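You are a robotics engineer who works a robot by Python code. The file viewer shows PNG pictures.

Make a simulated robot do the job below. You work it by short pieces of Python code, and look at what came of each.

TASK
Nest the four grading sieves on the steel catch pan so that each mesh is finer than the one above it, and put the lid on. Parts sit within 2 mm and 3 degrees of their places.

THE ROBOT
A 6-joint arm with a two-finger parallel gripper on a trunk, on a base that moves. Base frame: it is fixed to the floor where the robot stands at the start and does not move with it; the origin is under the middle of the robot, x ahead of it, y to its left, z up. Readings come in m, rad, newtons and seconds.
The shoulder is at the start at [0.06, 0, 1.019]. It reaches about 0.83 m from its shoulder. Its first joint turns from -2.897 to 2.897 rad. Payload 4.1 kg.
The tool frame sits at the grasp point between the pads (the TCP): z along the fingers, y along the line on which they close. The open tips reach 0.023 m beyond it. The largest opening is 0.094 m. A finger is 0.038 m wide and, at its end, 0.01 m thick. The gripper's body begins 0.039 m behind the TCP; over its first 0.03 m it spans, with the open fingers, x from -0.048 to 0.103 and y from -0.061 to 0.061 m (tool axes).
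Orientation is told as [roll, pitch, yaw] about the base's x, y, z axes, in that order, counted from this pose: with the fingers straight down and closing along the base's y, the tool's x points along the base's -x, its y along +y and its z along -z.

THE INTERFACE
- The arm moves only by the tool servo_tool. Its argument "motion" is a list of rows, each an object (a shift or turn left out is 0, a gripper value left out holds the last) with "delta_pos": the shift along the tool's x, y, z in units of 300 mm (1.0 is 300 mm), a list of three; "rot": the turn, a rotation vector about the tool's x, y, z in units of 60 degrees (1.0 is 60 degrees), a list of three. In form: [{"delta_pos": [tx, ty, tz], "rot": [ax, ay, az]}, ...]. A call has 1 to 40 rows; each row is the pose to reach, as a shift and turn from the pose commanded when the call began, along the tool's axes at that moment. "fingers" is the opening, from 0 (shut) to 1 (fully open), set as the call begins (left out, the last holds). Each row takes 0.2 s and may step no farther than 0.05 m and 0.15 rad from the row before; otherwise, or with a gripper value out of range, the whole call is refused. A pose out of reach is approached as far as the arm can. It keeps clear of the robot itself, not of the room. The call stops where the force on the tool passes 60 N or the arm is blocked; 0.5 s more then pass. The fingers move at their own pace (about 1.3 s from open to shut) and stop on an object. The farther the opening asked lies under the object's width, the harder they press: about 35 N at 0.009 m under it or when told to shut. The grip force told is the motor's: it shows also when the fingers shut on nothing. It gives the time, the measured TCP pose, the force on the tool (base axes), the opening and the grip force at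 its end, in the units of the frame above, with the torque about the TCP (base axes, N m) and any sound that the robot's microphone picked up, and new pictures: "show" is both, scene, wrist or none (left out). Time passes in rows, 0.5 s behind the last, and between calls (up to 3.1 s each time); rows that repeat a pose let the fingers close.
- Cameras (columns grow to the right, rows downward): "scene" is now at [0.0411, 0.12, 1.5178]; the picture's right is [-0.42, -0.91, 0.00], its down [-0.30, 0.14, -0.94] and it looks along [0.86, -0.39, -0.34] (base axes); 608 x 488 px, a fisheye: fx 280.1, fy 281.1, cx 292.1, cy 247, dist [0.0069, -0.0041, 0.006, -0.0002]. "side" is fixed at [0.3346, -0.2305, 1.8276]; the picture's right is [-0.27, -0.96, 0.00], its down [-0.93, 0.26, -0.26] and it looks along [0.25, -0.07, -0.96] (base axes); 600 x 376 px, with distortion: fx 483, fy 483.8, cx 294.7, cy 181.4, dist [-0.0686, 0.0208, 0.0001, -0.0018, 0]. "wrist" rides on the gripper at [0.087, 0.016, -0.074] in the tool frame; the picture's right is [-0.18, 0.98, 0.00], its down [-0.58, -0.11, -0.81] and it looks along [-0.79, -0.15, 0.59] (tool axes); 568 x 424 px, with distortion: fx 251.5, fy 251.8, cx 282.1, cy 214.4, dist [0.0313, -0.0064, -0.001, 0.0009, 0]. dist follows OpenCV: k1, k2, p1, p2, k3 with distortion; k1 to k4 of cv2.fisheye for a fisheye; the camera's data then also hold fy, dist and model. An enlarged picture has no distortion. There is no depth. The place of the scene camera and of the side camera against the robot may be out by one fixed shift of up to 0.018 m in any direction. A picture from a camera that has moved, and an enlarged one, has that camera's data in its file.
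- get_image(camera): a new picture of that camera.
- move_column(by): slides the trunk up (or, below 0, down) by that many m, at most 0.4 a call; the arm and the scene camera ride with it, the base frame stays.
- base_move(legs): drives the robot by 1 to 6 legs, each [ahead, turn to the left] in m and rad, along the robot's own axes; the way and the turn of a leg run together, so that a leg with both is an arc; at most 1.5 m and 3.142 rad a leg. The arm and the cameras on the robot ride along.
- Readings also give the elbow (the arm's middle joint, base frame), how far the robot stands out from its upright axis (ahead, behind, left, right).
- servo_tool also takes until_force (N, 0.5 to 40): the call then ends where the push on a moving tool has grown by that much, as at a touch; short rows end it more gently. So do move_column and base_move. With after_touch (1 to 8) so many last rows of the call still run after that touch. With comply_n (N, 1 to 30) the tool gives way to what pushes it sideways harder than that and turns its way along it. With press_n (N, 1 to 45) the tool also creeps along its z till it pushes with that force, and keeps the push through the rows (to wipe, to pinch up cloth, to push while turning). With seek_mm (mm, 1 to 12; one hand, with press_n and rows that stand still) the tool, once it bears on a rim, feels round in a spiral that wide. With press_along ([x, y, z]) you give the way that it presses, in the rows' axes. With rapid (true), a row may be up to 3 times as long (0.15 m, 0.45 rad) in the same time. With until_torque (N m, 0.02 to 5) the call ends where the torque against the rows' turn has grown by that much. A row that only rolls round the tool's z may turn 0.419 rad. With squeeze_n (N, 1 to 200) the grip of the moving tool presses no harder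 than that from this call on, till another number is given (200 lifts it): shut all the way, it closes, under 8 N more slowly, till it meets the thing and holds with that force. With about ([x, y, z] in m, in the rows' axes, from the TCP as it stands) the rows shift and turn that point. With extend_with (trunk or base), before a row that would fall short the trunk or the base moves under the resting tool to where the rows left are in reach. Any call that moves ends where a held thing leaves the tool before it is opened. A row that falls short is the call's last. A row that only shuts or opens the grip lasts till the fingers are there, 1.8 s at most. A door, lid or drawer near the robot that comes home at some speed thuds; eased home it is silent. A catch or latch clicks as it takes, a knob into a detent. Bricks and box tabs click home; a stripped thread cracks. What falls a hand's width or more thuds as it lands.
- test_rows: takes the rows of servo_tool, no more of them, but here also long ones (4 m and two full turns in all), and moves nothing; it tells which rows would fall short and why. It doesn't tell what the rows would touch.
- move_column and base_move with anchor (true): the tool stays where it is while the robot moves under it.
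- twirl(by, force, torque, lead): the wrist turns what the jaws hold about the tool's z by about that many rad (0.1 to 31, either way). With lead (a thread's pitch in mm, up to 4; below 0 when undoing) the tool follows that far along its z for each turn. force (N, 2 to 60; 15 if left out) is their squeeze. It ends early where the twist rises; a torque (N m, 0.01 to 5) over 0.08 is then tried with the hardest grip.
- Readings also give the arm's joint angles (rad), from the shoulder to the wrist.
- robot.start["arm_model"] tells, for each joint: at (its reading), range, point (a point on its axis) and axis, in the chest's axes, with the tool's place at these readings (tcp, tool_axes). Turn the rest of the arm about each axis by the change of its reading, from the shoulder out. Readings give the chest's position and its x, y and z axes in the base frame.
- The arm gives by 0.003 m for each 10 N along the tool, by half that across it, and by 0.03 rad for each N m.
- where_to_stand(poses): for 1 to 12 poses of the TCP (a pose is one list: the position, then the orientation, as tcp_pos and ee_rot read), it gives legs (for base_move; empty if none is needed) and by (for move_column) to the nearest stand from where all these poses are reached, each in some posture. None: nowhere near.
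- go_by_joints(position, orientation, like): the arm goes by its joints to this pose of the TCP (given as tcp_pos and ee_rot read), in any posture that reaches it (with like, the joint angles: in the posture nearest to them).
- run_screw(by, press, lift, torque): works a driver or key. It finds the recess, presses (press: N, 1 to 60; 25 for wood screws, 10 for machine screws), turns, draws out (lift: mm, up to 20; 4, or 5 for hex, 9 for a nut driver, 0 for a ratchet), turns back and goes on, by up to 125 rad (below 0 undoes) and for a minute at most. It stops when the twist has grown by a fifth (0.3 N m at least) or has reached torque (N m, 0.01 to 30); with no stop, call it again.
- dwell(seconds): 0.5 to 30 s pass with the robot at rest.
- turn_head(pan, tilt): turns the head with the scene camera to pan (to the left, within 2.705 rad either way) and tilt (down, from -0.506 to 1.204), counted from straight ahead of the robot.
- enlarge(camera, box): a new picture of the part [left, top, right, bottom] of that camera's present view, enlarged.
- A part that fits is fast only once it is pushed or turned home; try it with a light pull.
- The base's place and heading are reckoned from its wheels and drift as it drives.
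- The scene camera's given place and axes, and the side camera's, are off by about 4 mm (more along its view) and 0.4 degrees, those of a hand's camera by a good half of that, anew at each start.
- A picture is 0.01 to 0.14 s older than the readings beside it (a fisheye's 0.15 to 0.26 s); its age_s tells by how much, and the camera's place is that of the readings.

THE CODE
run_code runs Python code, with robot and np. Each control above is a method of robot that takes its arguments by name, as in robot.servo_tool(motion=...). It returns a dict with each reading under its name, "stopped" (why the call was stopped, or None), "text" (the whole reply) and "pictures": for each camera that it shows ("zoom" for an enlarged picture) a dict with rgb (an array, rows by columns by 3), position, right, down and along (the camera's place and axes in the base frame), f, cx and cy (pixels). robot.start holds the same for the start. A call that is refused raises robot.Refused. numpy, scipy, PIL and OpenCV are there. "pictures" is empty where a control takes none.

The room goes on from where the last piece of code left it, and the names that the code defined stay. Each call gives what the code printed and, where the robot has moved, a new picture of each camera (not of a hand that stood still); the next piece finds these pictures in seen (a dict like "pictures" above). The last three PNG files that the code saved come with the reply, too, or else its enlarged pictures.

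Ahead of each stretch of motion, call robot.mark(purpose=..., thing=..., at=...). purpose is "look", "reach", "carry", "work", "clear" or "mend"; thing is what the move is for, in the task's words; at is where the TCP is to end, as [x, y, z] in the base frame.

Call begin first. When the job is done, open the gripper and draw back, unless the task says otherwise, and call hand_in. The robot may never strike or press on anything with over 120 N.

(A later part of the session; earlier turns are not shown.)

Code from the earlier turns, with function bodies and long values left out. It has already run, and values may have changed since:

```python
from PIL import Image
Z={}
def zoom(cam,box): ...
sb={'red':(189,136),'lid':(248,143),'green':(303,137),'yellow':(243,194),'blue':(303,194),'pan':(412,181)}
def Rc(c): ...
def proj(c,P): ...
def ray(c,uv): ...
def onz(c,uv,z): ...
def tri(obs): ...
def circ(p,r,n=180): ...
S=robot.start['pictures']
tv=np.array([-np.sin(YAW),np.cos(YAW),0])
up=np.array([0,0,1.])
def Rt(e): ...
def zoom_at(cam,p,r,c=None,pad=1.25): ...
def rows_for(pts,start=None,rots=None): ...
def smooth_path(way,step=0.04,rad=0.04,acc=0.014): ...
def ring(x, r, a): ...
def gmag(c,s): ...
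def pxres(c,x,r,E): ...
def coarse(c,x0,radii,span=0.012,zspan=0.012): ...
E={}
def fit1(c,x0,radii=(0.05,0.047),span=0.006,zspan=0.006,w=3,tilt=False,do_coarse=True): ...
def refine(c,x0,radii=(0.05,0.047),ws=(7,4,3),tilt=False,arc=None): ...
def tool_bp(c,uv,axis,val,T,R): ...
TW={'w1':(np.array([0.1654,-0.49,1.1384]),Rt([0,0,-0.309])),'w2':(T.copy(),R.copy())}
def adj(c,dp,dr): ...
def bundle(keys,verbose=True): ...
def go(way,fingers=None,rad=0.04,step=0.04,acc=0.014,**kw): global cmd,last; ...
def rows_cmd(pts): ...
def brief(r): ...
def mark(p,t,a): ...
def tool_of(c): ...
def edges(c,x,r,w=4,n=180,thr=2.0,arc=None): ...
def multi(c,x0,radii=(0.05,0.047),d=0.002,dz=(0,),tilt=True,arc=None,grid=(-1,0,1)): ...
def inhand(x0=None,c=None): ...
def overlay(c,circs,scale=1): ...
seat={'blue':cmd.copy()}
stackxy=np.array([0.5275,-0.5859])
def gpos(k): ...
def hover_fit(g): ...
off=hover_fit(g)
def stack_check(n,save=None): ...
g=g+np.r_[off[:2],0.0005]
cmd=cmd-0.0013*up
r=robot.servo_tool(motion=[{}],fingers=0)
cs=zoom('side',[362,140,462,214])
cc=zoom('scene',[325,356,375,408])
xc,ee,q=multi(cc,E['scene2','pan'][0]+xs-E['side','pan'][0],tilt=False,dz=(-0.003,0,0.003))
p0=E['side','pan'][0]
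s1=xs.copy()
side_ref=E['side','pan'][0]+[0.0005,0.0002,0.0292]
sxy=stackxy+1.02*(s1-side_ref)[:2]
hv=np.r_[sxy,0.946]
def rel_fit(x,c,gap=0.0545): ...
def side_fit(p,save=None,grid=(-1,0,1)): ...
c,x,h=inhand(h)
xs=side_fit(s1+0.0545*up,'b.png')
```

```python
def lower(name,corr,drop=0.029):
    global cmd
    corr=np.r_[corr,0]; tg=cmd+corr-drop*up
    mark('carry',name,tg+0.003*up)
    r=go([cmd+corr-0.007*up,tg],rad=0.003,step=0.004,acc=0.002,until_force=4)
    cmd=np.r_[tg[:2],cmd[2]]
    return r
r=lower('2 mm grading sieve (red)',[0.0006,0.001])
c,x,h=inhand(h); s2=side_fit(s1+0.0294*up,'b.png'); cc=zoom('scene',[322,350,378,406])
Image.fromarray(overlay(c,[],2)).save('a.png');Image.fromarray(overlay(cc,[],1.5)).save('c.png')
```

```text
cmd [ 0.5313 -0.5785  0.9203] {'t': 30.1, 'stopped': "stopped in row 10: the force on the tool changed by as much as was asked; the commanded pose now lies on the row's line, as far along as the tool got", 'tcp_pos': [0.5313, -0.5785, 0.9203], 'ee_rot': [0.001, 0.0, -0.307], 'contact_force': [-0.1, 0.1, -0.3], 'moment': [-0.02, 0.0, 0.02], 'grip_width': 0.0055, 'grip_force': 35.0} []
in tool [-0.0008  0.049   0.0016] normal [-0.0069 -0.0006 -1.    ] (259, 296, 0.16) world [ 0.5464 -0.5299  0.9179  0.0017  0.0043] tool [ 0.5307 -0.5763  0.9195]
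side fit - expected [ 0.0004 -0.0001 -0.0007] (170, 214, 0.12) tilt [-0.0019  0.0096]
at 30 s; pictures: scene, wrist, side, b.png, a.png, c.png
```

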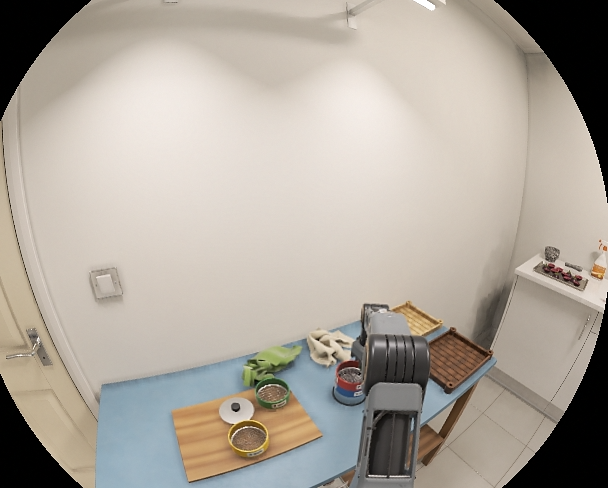

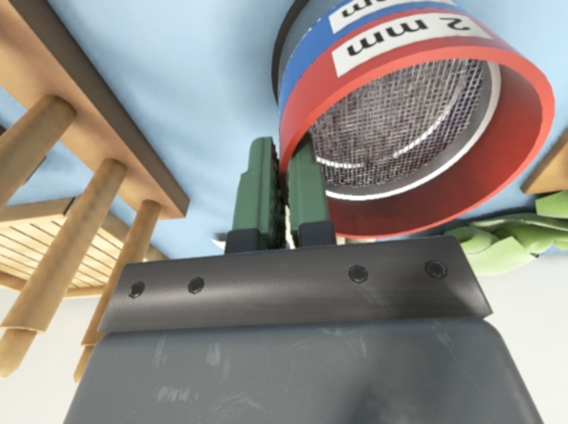

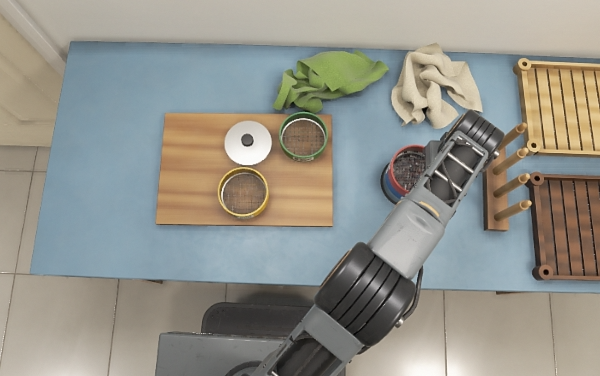

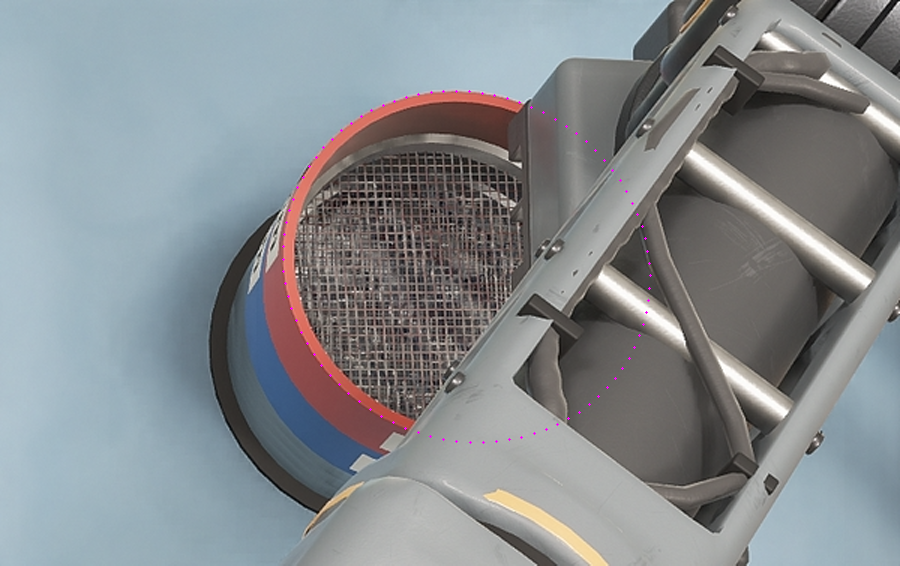

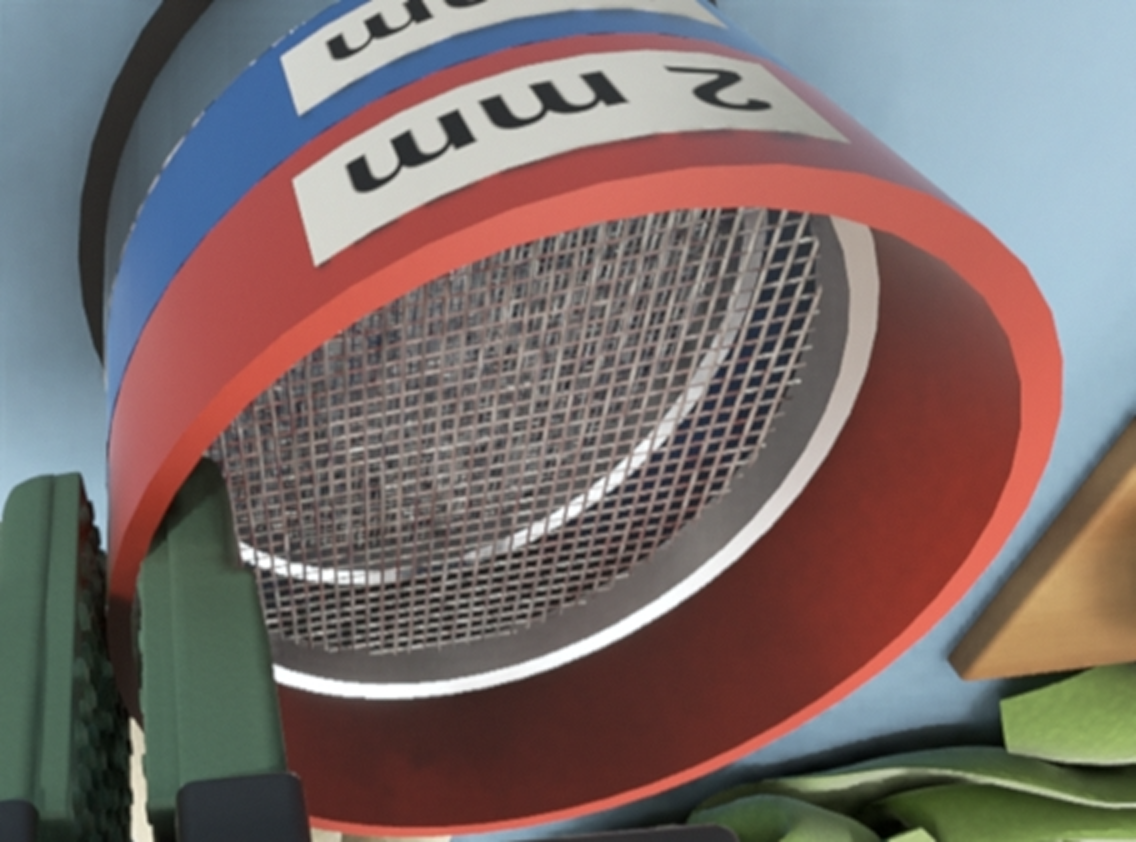

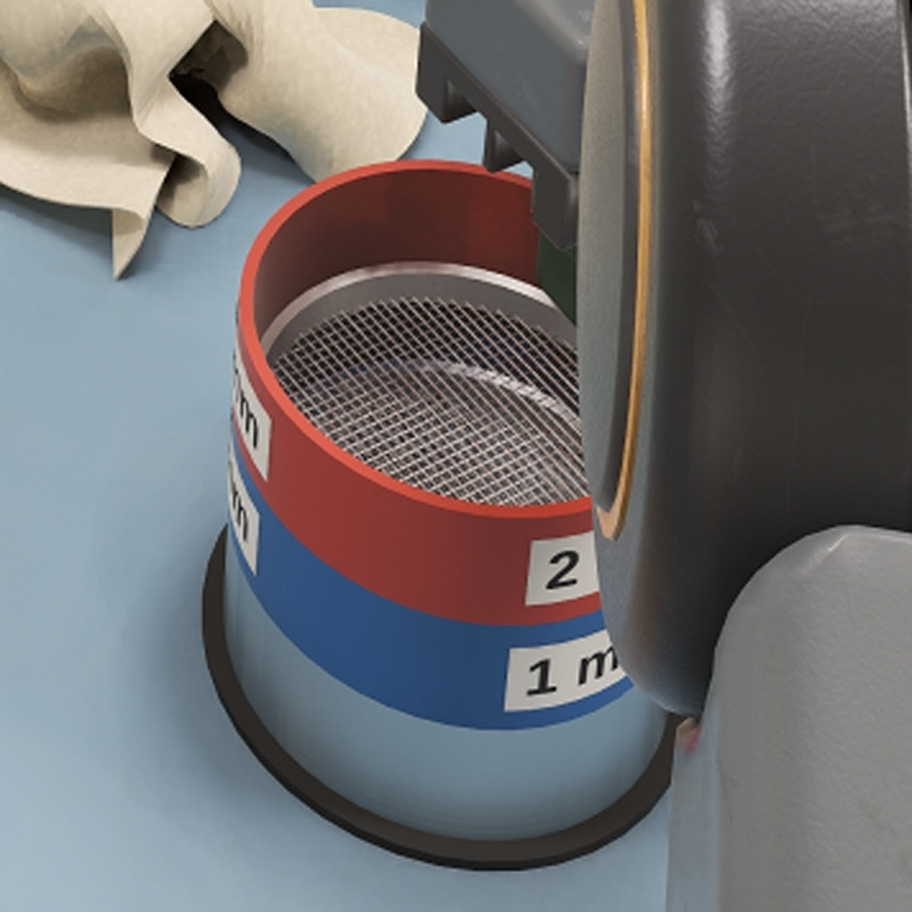

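```python
seat['red']=cmd.copy()
mark('clear','2 mm grading sieve (red)',cmd)
r=robot.servo_tool(motion=[{}],fingers=0.32); brief(r); last=r
c,x,h2=inhand(h); s2b=side_fit(s2,'b.png')
```

```text
cmd [ 0.5302 -0.5769  0.9203] {'t': 30.9, 'stopped': None, 'tcp_pos': [0.5312, -0.5785, 0.9201], 'ee_rot': [0.001, 0.0, -0.307], 'contact_force': [0.5, 0.7, 0.2], 'moment': [-0.01, 0.0, 0.02], 'grip_width': 0.0297, 'grip_force': 0.0} ['mean force: [-0.13, -0.18, -0.1]']
in tool [-0.0008  0.049   0.0015] normal [-0.0065  0.0007 -1.    ] (274, 317, 0.17) world [ 0.5463 -0.5299  0.9179  0.0005  0.0045] tool [ 0.5306 -0.5763  0.9194]
side fit - expected [-0.0001  0.0002  0.0005] (173, 220, 0.13) tilt [0.0063 0.0148]
at 31 s; pictures: scene, wrist, side, b.png
```

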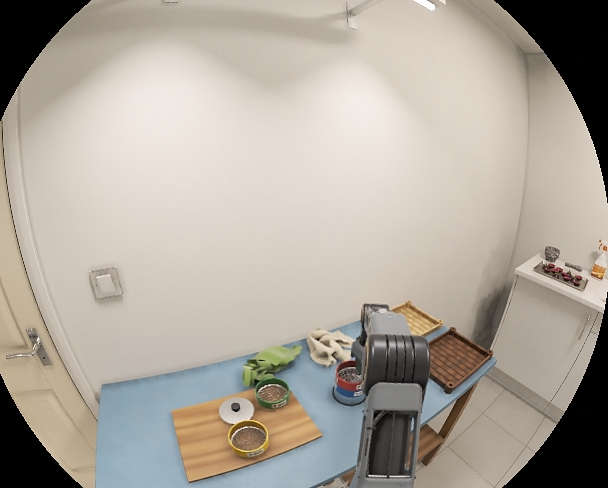

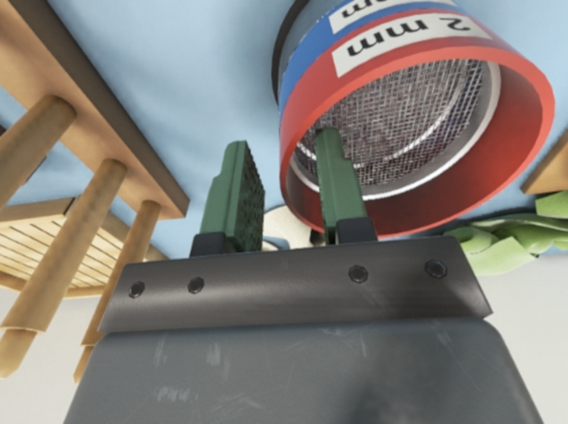

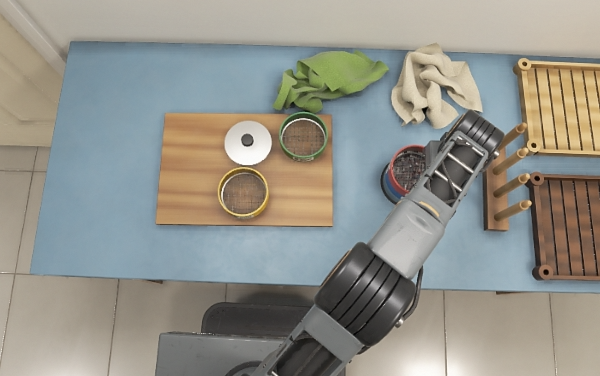

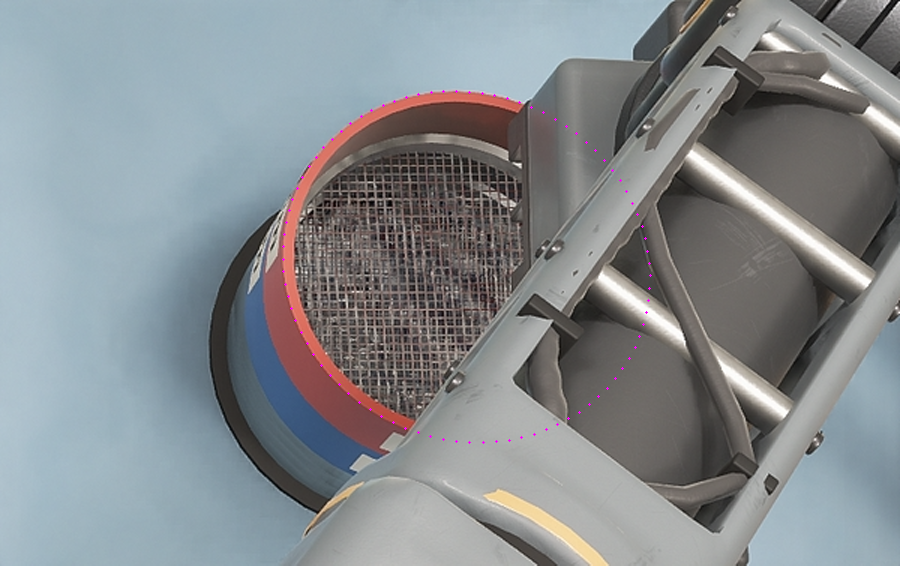

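```python
g=gpos('yellow')+[-0.0005,-0.0002,0.0005]
mark('reach','4 mm grading sieve (yellow)',g)
way=[cmd+0.095*up,np.r_[g[:2],0.98],g+0.045*up]
print(smooth_path([cmd]+way,rad=[0.03,0.05],step=0.042,acc=0.006)[:9]-cmd)
go(way,rad=[0.03,0.05],step=0.042,acc=0.006)
off=hover_fit(g); s2b=side_fit(s2,'b.png')
```

```text
[[0.     0.     0.0033]
 [0.     0.     0.0122]
 [0.     0.     0.0267]
 [0.     0.     0.0467]
 [0.0001 0.0005 0.0723]
 [0.0035 0.0207 0.0921]
 [0.0095 0.0568 0.0891]
 [0.0158 0.095  0.0851]
 [0.0222 0.1333 0.0812]]
cmd [ 0.5868 -0.2372  0.9167] {'t': 34.9, 'stopped': None, 'tcp_pos': [0.5873, -0.2371, 0.9172], 'ee_rot': [0.001, 0.001, -0.307], 'contact_force': [0.9, 0.5, -0.5], 'moment': [0.03, -0.02, 0.02], 'grip_width': 0.0297, 'grip_force': 0.1} []
off from ideal [0.0005 0.0003 0.0013] (204, 310, 0.35) tool [ 0.5857 -0.2353  0.9144] tool-cmd [-0.0011  0.0019 -0.0023]
side fit - expected [-0.0001  0.0002  0.0004] (304, 335, 0.07) tilt [0.0012 0.    ]
at 35 s; pictures: scene, wrist, side, a.png, b.png
```

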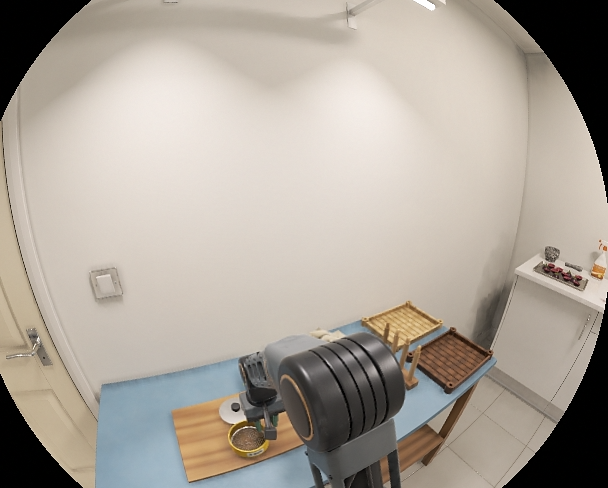

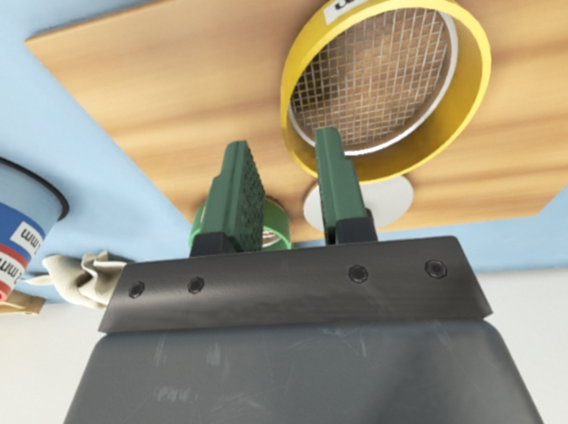

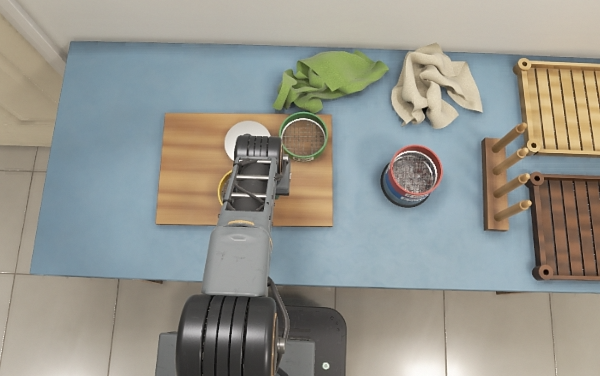

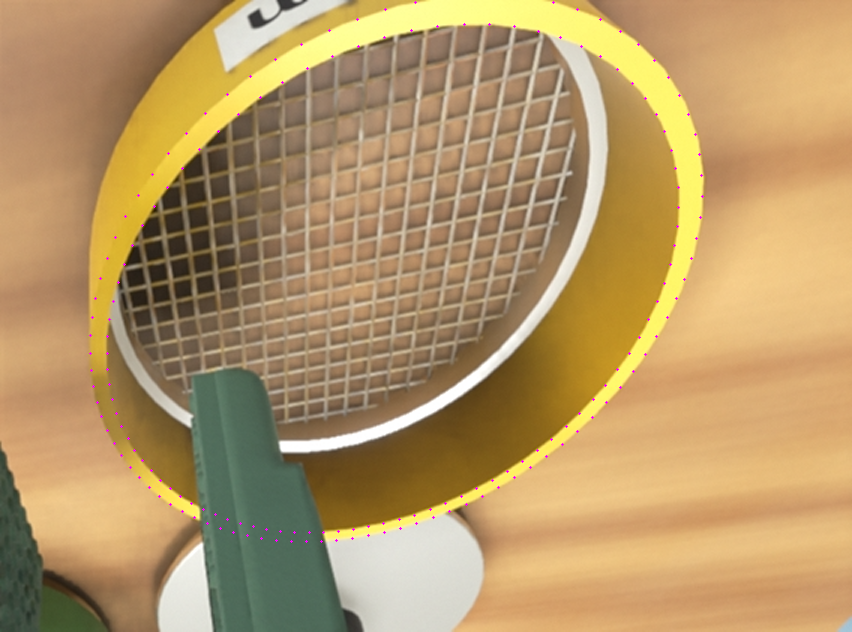

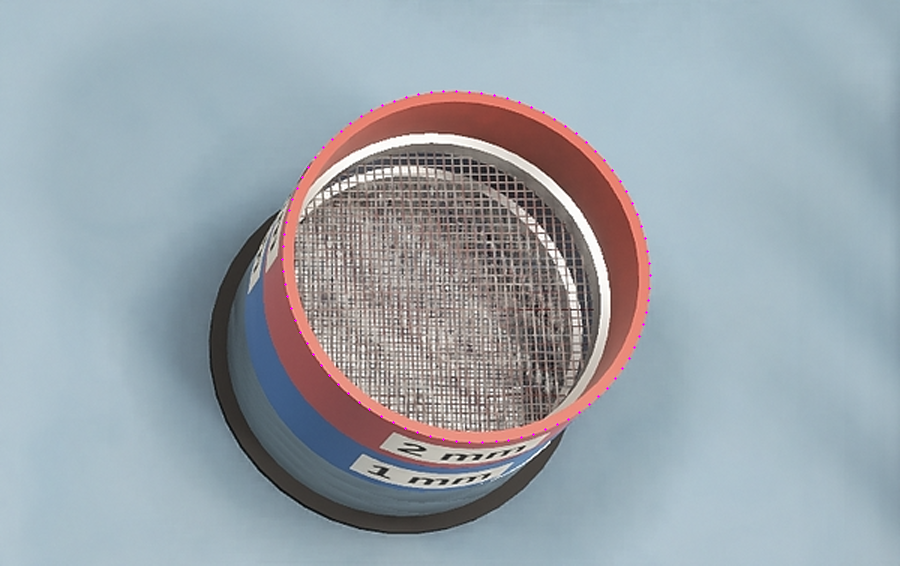

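```python
s2=s2b
def grip(name,g):
    global last
    mark('reach',name,g)
    r=go([g],step=0.02,acc=0.008)
    assert not r['stopped'] and np.linalg.norm(r['contact_force'])<4
    c,x,h=inhand()
    assert abs(h[0]+0.0009)<0.003 and abs(h[1]-0.0491)<0.003
    r=robot.servo_tool(motion=[{}],fingers=0); last=r; brief(r)
    c,x,h=inhand()
    Image.fromarray(overlay(c,[(x,0.05),(x,0.047)],1.5)).save('a.png')
    return h
h=grip('4 mm grading sieve (yellow)',g+np.r_[off[:2],0.0003])
```

```text
cmd [ 0.5873 -0.2368  0.872 ] {'t': 36.3, 'stopped': None, 'tcp_pos': [0.5875, -0.2375, 0.871], 'ee_rot': [0.001, 0.0, -0.307], 'contact_force': [0.7, -0.4, 0.1], 'moment': [0.0, 0.0, 0.0], 'grip_width': 0.0297, 'grip_force': 0.1} []
in tool [-0.0012  0.0502  0.0016] normal [-0.0068  0.0006 -1.    ] (282, 308, 0.18) world [ 0.6032 -0.1888  0.8699  0.0029  0.0057] tool [ 0.5869 -0.2363  0.8714]
cmd [ 0.5873 -0.2368  0.872 ] {'t': 37.3, 'stopped': None, 'tcp_pos': [0.5875, -0.2375, 0.8709], 'ee_rot': [0.0, 0.0, -0.307], 'contact_force': [0.2, -0.2, 0.7], 'moment': [-0.01, 0.0, 0.01], 'grip_width': 0.0061, 'grip_force': 35.0} ['mean force: [0.16, 0.05, 0.06]']
in tool [-0.0007  0.0489  0.0013] normal [-0.0075 -0.0005 -1.    ] (261, 283, 0.19) world [ 0.6023 -0.1898  0.8701  0.0035  0.0063] tool [ 0.5868 -0.2362  0.8714]
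at 37 s; pictures: scene, wrist, side, a.png
```

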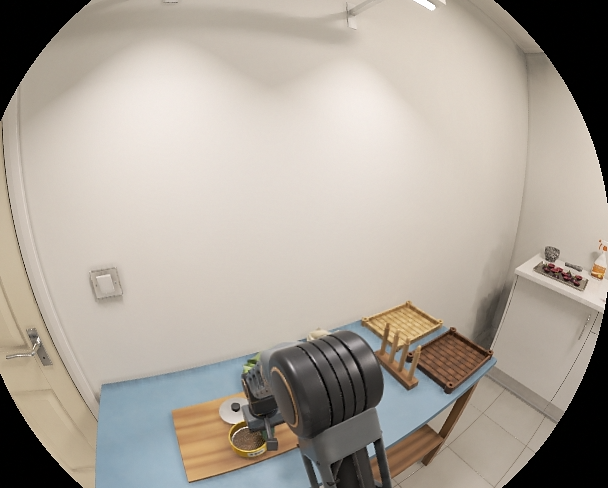

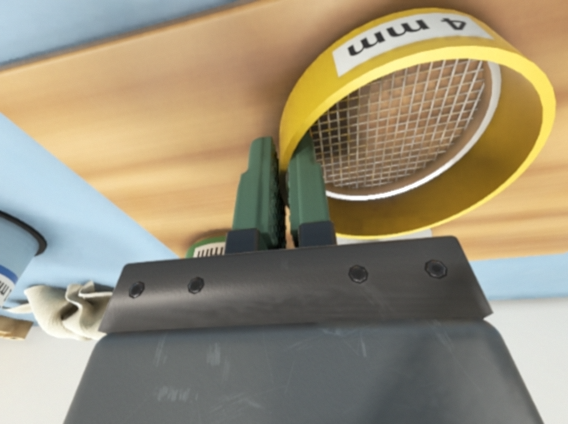

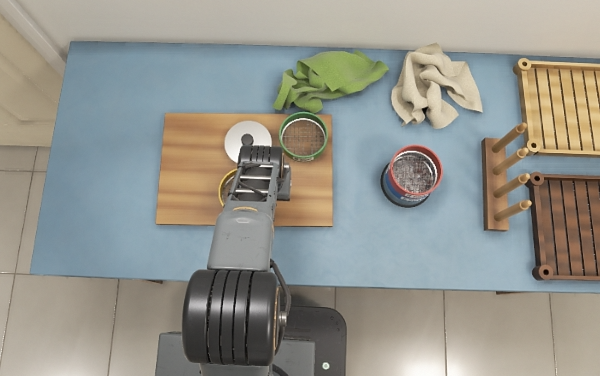

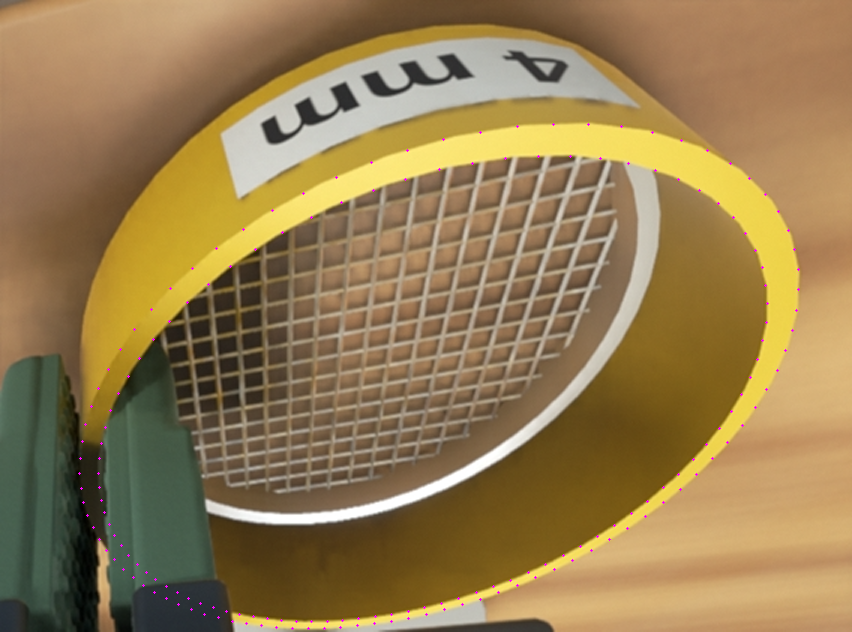

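```python
hv=seat['red']+(0.030+0.0255)*up
mark('carry','4 mm grading sieve (yellow)',seat['red']+0.03*up)
go([np.r_[cmd[:2],1.01],np.r_[hv[:2],1.015],hv],rad=[0.09,0.038],step=0.036,acc=0.007)
c,x,h=inhand(h); dd=rel_fit(x,c); xs=side_fit(s2-dd[2]*up,'b.png')
```

```text
cmd [ 0.5302 -0.5769  0.9758] {'t': 41.4, 'stopped': None, 'tcp_pos': [0.5315, -0.5768, 0.9752], 'ee_rot': [0.001, 0.001, -0.307], 'contact_force': [0.4, -0.7, -0.7], 'moment': [0.01, 0.02, 0.03], 'grip_width': 0.006, 'grip_force': 35.2} []
in tool [-0.0008  0.0489  0.0014] normal [-0.0078 -0.0011 -1.    ] (252, 281, 0.19) world [ 0.5467 -0.5292  0.9717  0.0027  0.006 ] tool [ 0.5312 -0.5756  0.973 ]
lower rim - held [ 0.0002 -0.0002 -0.0545] (130, 230, 0.39)
side fit - expected [ 0.0002 -0.0002 -0.0016] (200, 260, 0.15) tilt [-0.0014 -0.0051]
at 41 s; pictures: scene, wrist, side, a.png, b.png
```

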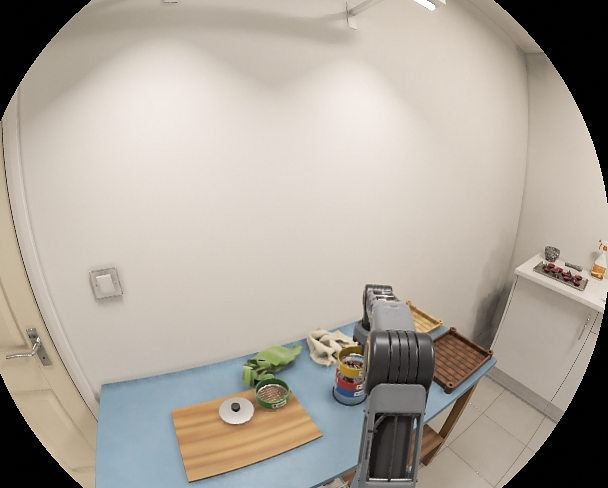

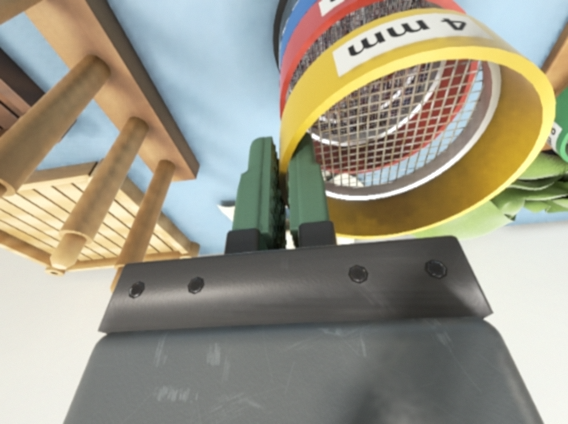

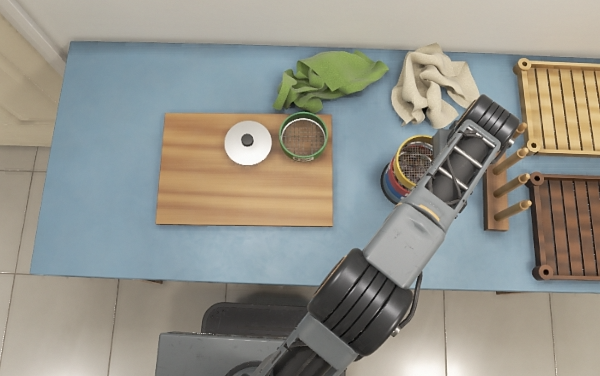

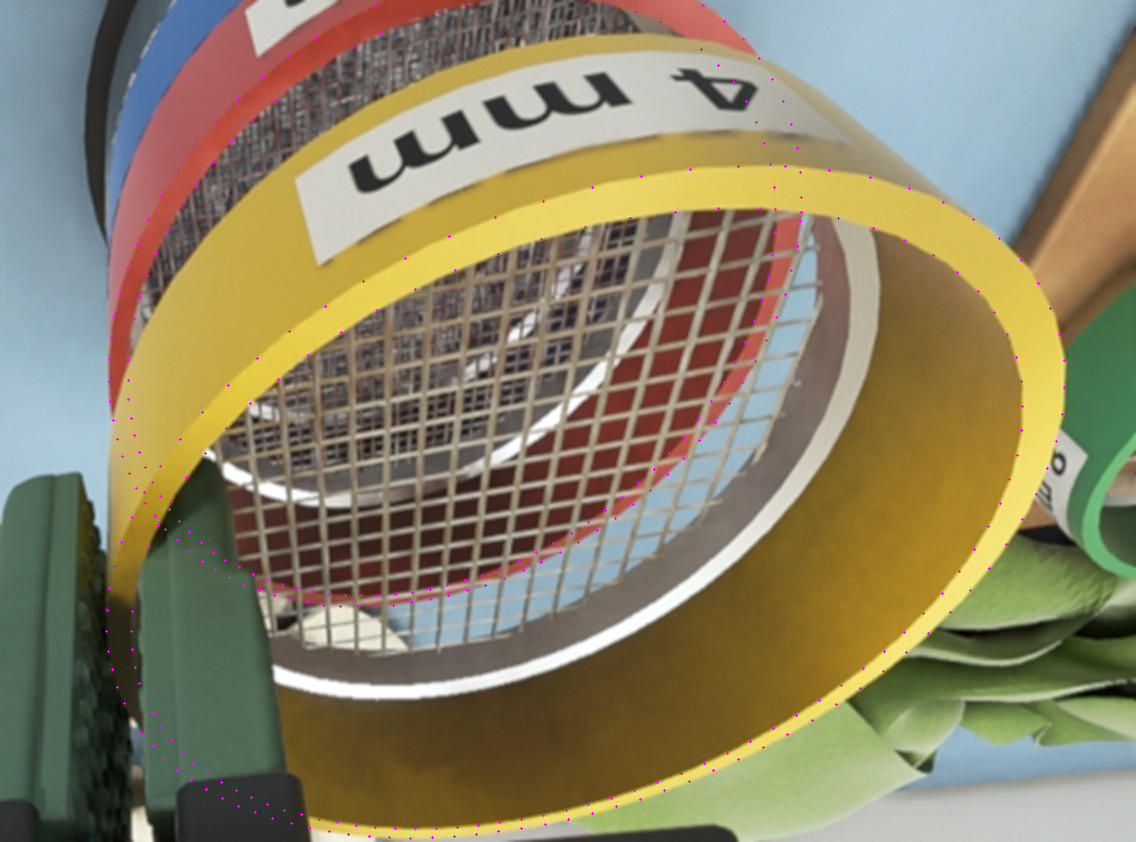

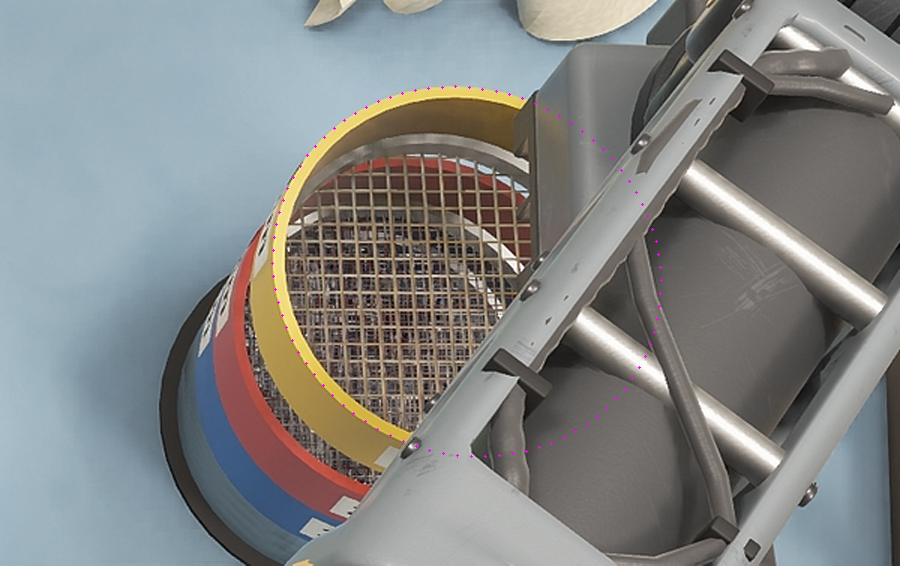

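```python
r=lower('4 mm grading sieve (yellow)',[0.0,-0.0002])
c,x,h=inhand(h); s3=side_fit(s2+0.0292*up); cc=zoom('scene',[320,345,380,406])
Image.fromarray(overlay(c,[],1.5)).save('a.png');Image.fromarray(overlay(cc,[],1.5)).save('c.png')
```

```text
cmd [ 0.5325 -0.5778  0.9486] {'t': 44.0, 'stopped': "stopped in row 10: the force on the tool changed by as much as was asked; the commanded pose now lies on the row's line, as far along as the tool got", 'tcp_pos': [0.5325, -0.5778, 0.9486], 'ee_rot': [0.0, 0.0, -0.307], 'contact_force': [-0.4, 0.3, 0.8], 'moment': [-0.04, -0.01, 0.0], 'grip_width': 0.006, 'grip_force': 34.7} []
in tool [-0.0008  0.049   0.0014] normal [-0.0075 -0.0015 -1.    ] (244, 286, 0.23) world [ 0.5466 -0.5304  0.9459  0.0013  0.0047] tool [ 0.5309 -0.5769  0.9474]
side fit - expected [ 0.0001 -0.0003 -0.0001] (190, 241, 0.12) tilt [-0.0037  0.0049]
at 44 s; pictures: scene, wrist, side, a.png, c.png
```

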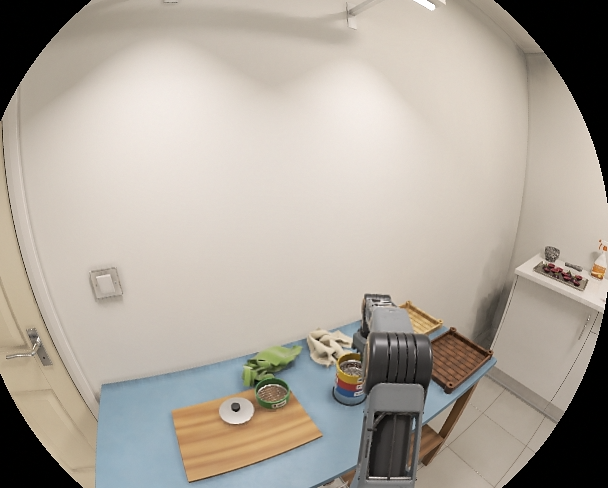

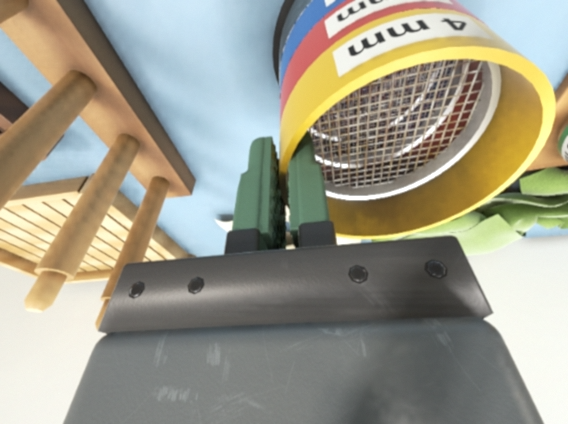

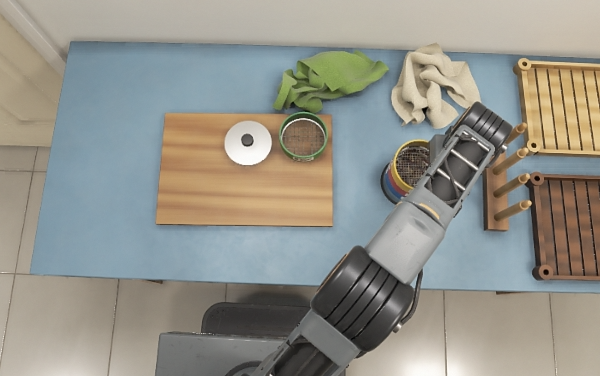

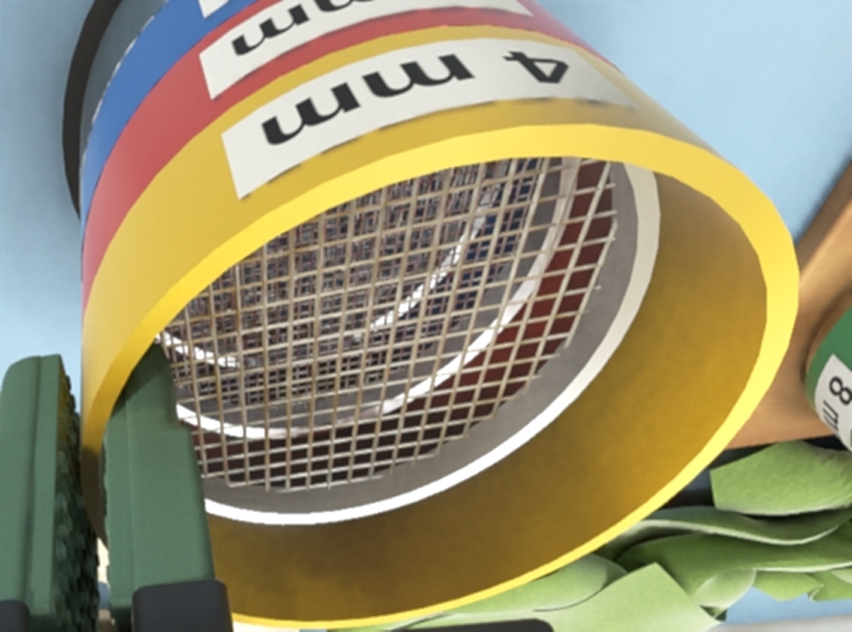

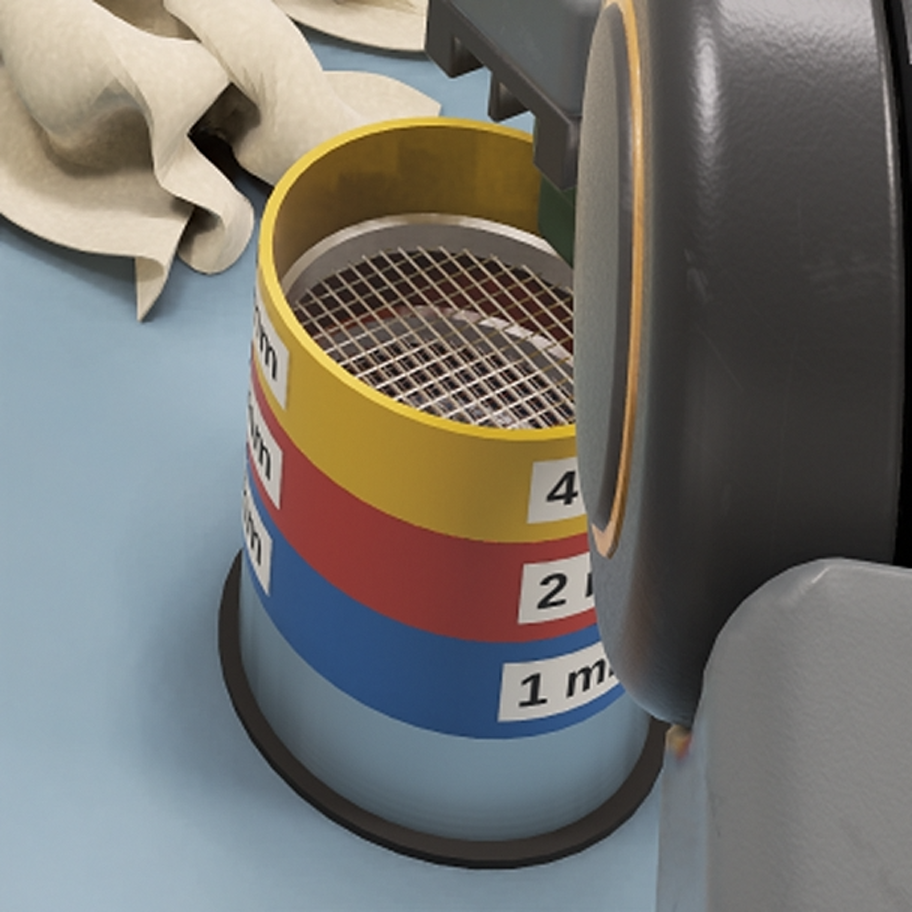

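```python
seat['yellow']=cmd.copy()
mark('clear','4 mm grading sieve (yellow)',cmd)
r=robot.servo_tool(motion=[{}],fingers=0.32); brief(r); last=r
assert r['grip_width']>0.025
g=gpos('green')+[-0.001,0.0003,0.0008]
mark('reach','8 mm grading sieve (green)',g)
go([cmd+0.095*up,np.r_[g[:2],1.015],g+0.045*up],rad=[0.03,0.08],step=0.042,acc=0.006)
off=hover_fit(g); s3=side_fit(s3,'b.png')
```

```text
cmd [ 0.5302 -0.5771  0.9486] {'t': 45.0, 'stopped': None, 'tcp_pos': [0.5325, -0.5778, 0.9484], 'ee_rot': [0.0, 0.0, -0.307], 'contact_force': [-0.2, 0.6, -0.6], 'moment': [0.03, 0.0, 0.02], 'grip_width': 0.03, 'grip_force': 0.1} ['mean force: [0.08, -0.05, 0.07]']
cmd [ 0.6735 -0.3873  0.917 ] {'t': 48.7, 'stopped': None, 'tcp_pos': [0.6741, -0.386, 0.9185], 'ee_rot': [0.0, 0.001, -0.307], 'contact_force': [0.9, -0.6, 0.0], 'moment': [0.0, 0.02, -0.02], 'grip_width': 0.03, 'grip_force': 0.0} []
off from ideal [ 0.0008 -0.0003 -0.0001] (223, 313, 0.3) tool [ 0.6734 -0.3848  0.9162] tool-cmd [-0.0001  0.0024 -0.0008]
side fit - expected [-0.0001  0.0002  0.0005] (347, 354, 0.08) tilt [ 0.0009 -0.0015]
at 49 s; pictures: scene, wrist, side, a.png, b.png
```

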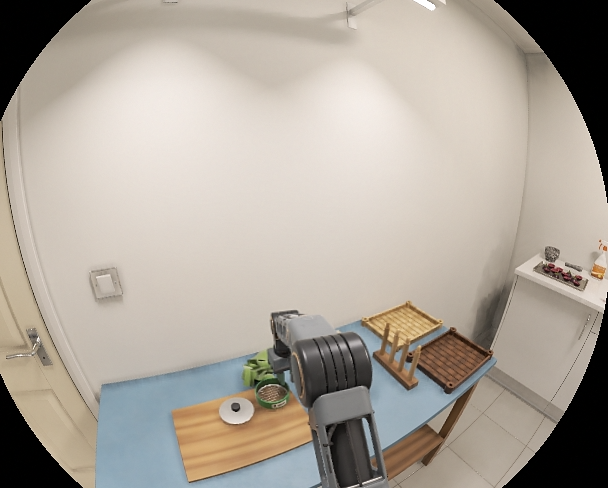

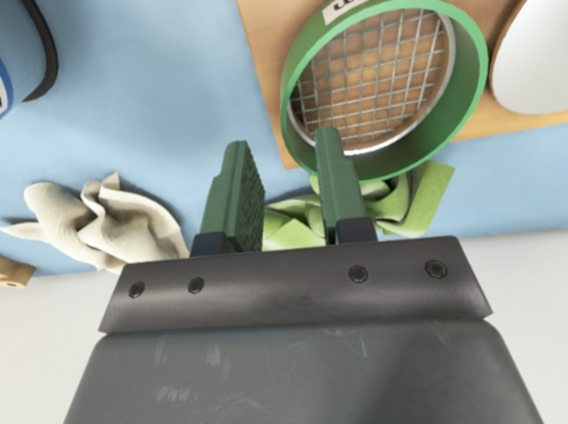

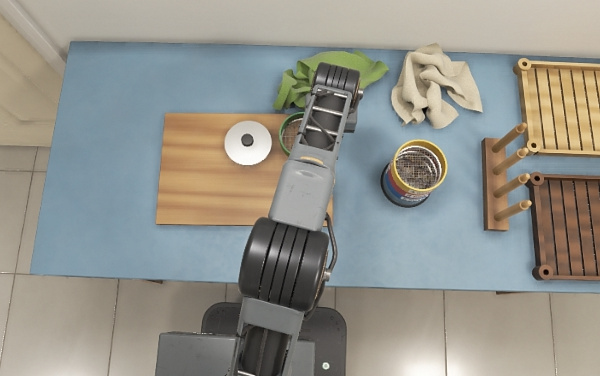

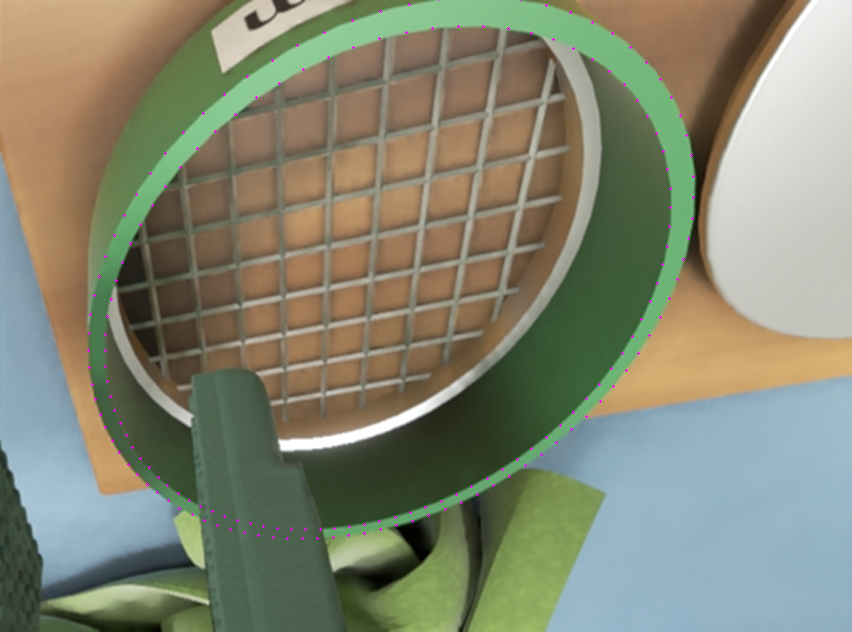

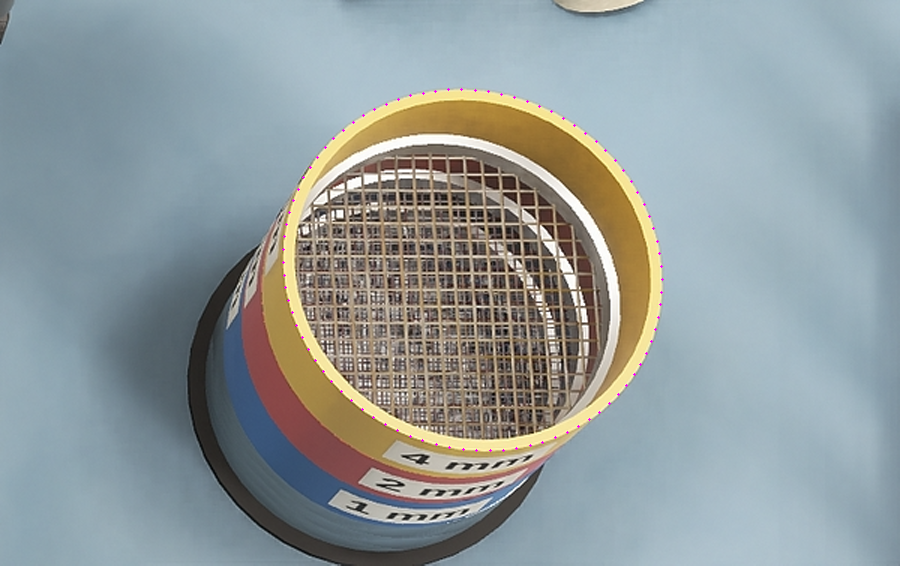

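```python
h=grip('8 mm grading sieve (green)',g+np.r_[off[:2],-0.0007]+0.0005*tv)
g_green=cmd.copy()
assert abs(h[0]+0.0008)<0.001 and abs(h[1]-0.049)<0.001 and 0.004<last['grip_width']<0.008
hv=seat['yellow']+(0.030+0.0255)*up
mark('carry','8 mm grading sieve (green)',seat['yellow']+0.03*up)
go([np.r_[cmd[:2],1.04],np.r_[hv[:2],1.043],hv],rad=[0.06,0.036],step=0.034,acc=0.007)
c,x,h=inhand(h); dd=rel_fit(x,c); xs=side_fit(s3-dd[2]*up,'b.png')
```

```text
cmd [ 0.6745 -0.3871  0.8713] {'t': 50.0, 'stopped': None, 'tcp_pos': [0.6741, -0.3866, 0.8729], 'ee_rot': [0.0, 0.001, -0.307], 'contact_force': [-0.1, 0.0, -0.8], 'moment': [0.0, 0.03, 0.03], 'grip_width': 0.03, 'grip_force': 0.1} []
in tool [-0.0015  0.0491  0.0018] normal [-0.0058  0.0006 -1.    ] (274, 315, 0.17) world [ 0.6898 -0.3393  0.8691  0.0006  0.0043] tool [ 0.6735 -0.3856  0.8709]
cmd [ 0.6745 -0.3871  0.8713] {'t': 51.0, 'stopped': None, 'tcp_pos': [0.6746, -0.3869, 0.8731], 'ee_rot': [0.0, 0.001, -0.307], 'contact_force': [0.7, -0.7, -0.4], 'moment': [-0.02, 0.01, -0.01], 'grip_width': 0.006, 'grip_force': 35.1} ['mean force: [0.15, -0.12, -0.06]']
in tool [-0.0007  0.0489  0.0018] normal [-0.0063  0.0007 -1.    ] (263, 302, 0.19) world [ 0.6895 -0.3395  0.8691 -0.      0.0049] tool [ 0.674  -0.3858  0.871 ]
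cmd [ 0.5302 -0.5771  1.0041] {'t': 54.8, 'stopped': None, 'tcp_pos': [0.5308, -0.5773, 1.0063], 'ee_rot': [0.0, 0.0, -0.307], 'contact_force': [0.0, 0.9, -1.3], 'moment': [-0.03, 0.0, -0.01], 'grip_width': 0.0059, 'grip_force': 35.0} []
in tool [-0.0008  0.049   0.0019] normal [-0.0064 -0.001  -1.    ] (262, 291, 0.13) world [ 0.5465 -0.5303  1.0022  0.0014  0.0057] tool [ 0.5308 -0.5767  1.0042]
lower rim - held [ 0.      0.0001 -0.0545] (160, 241, 0.33)
side fit - expected [-0.0002  0.0001 -0.0001] (163, 207, 0.13) tilt [0.0007 0.0033]
at 55 s; pictures: scene, wrist, side, a.png, b.png
```

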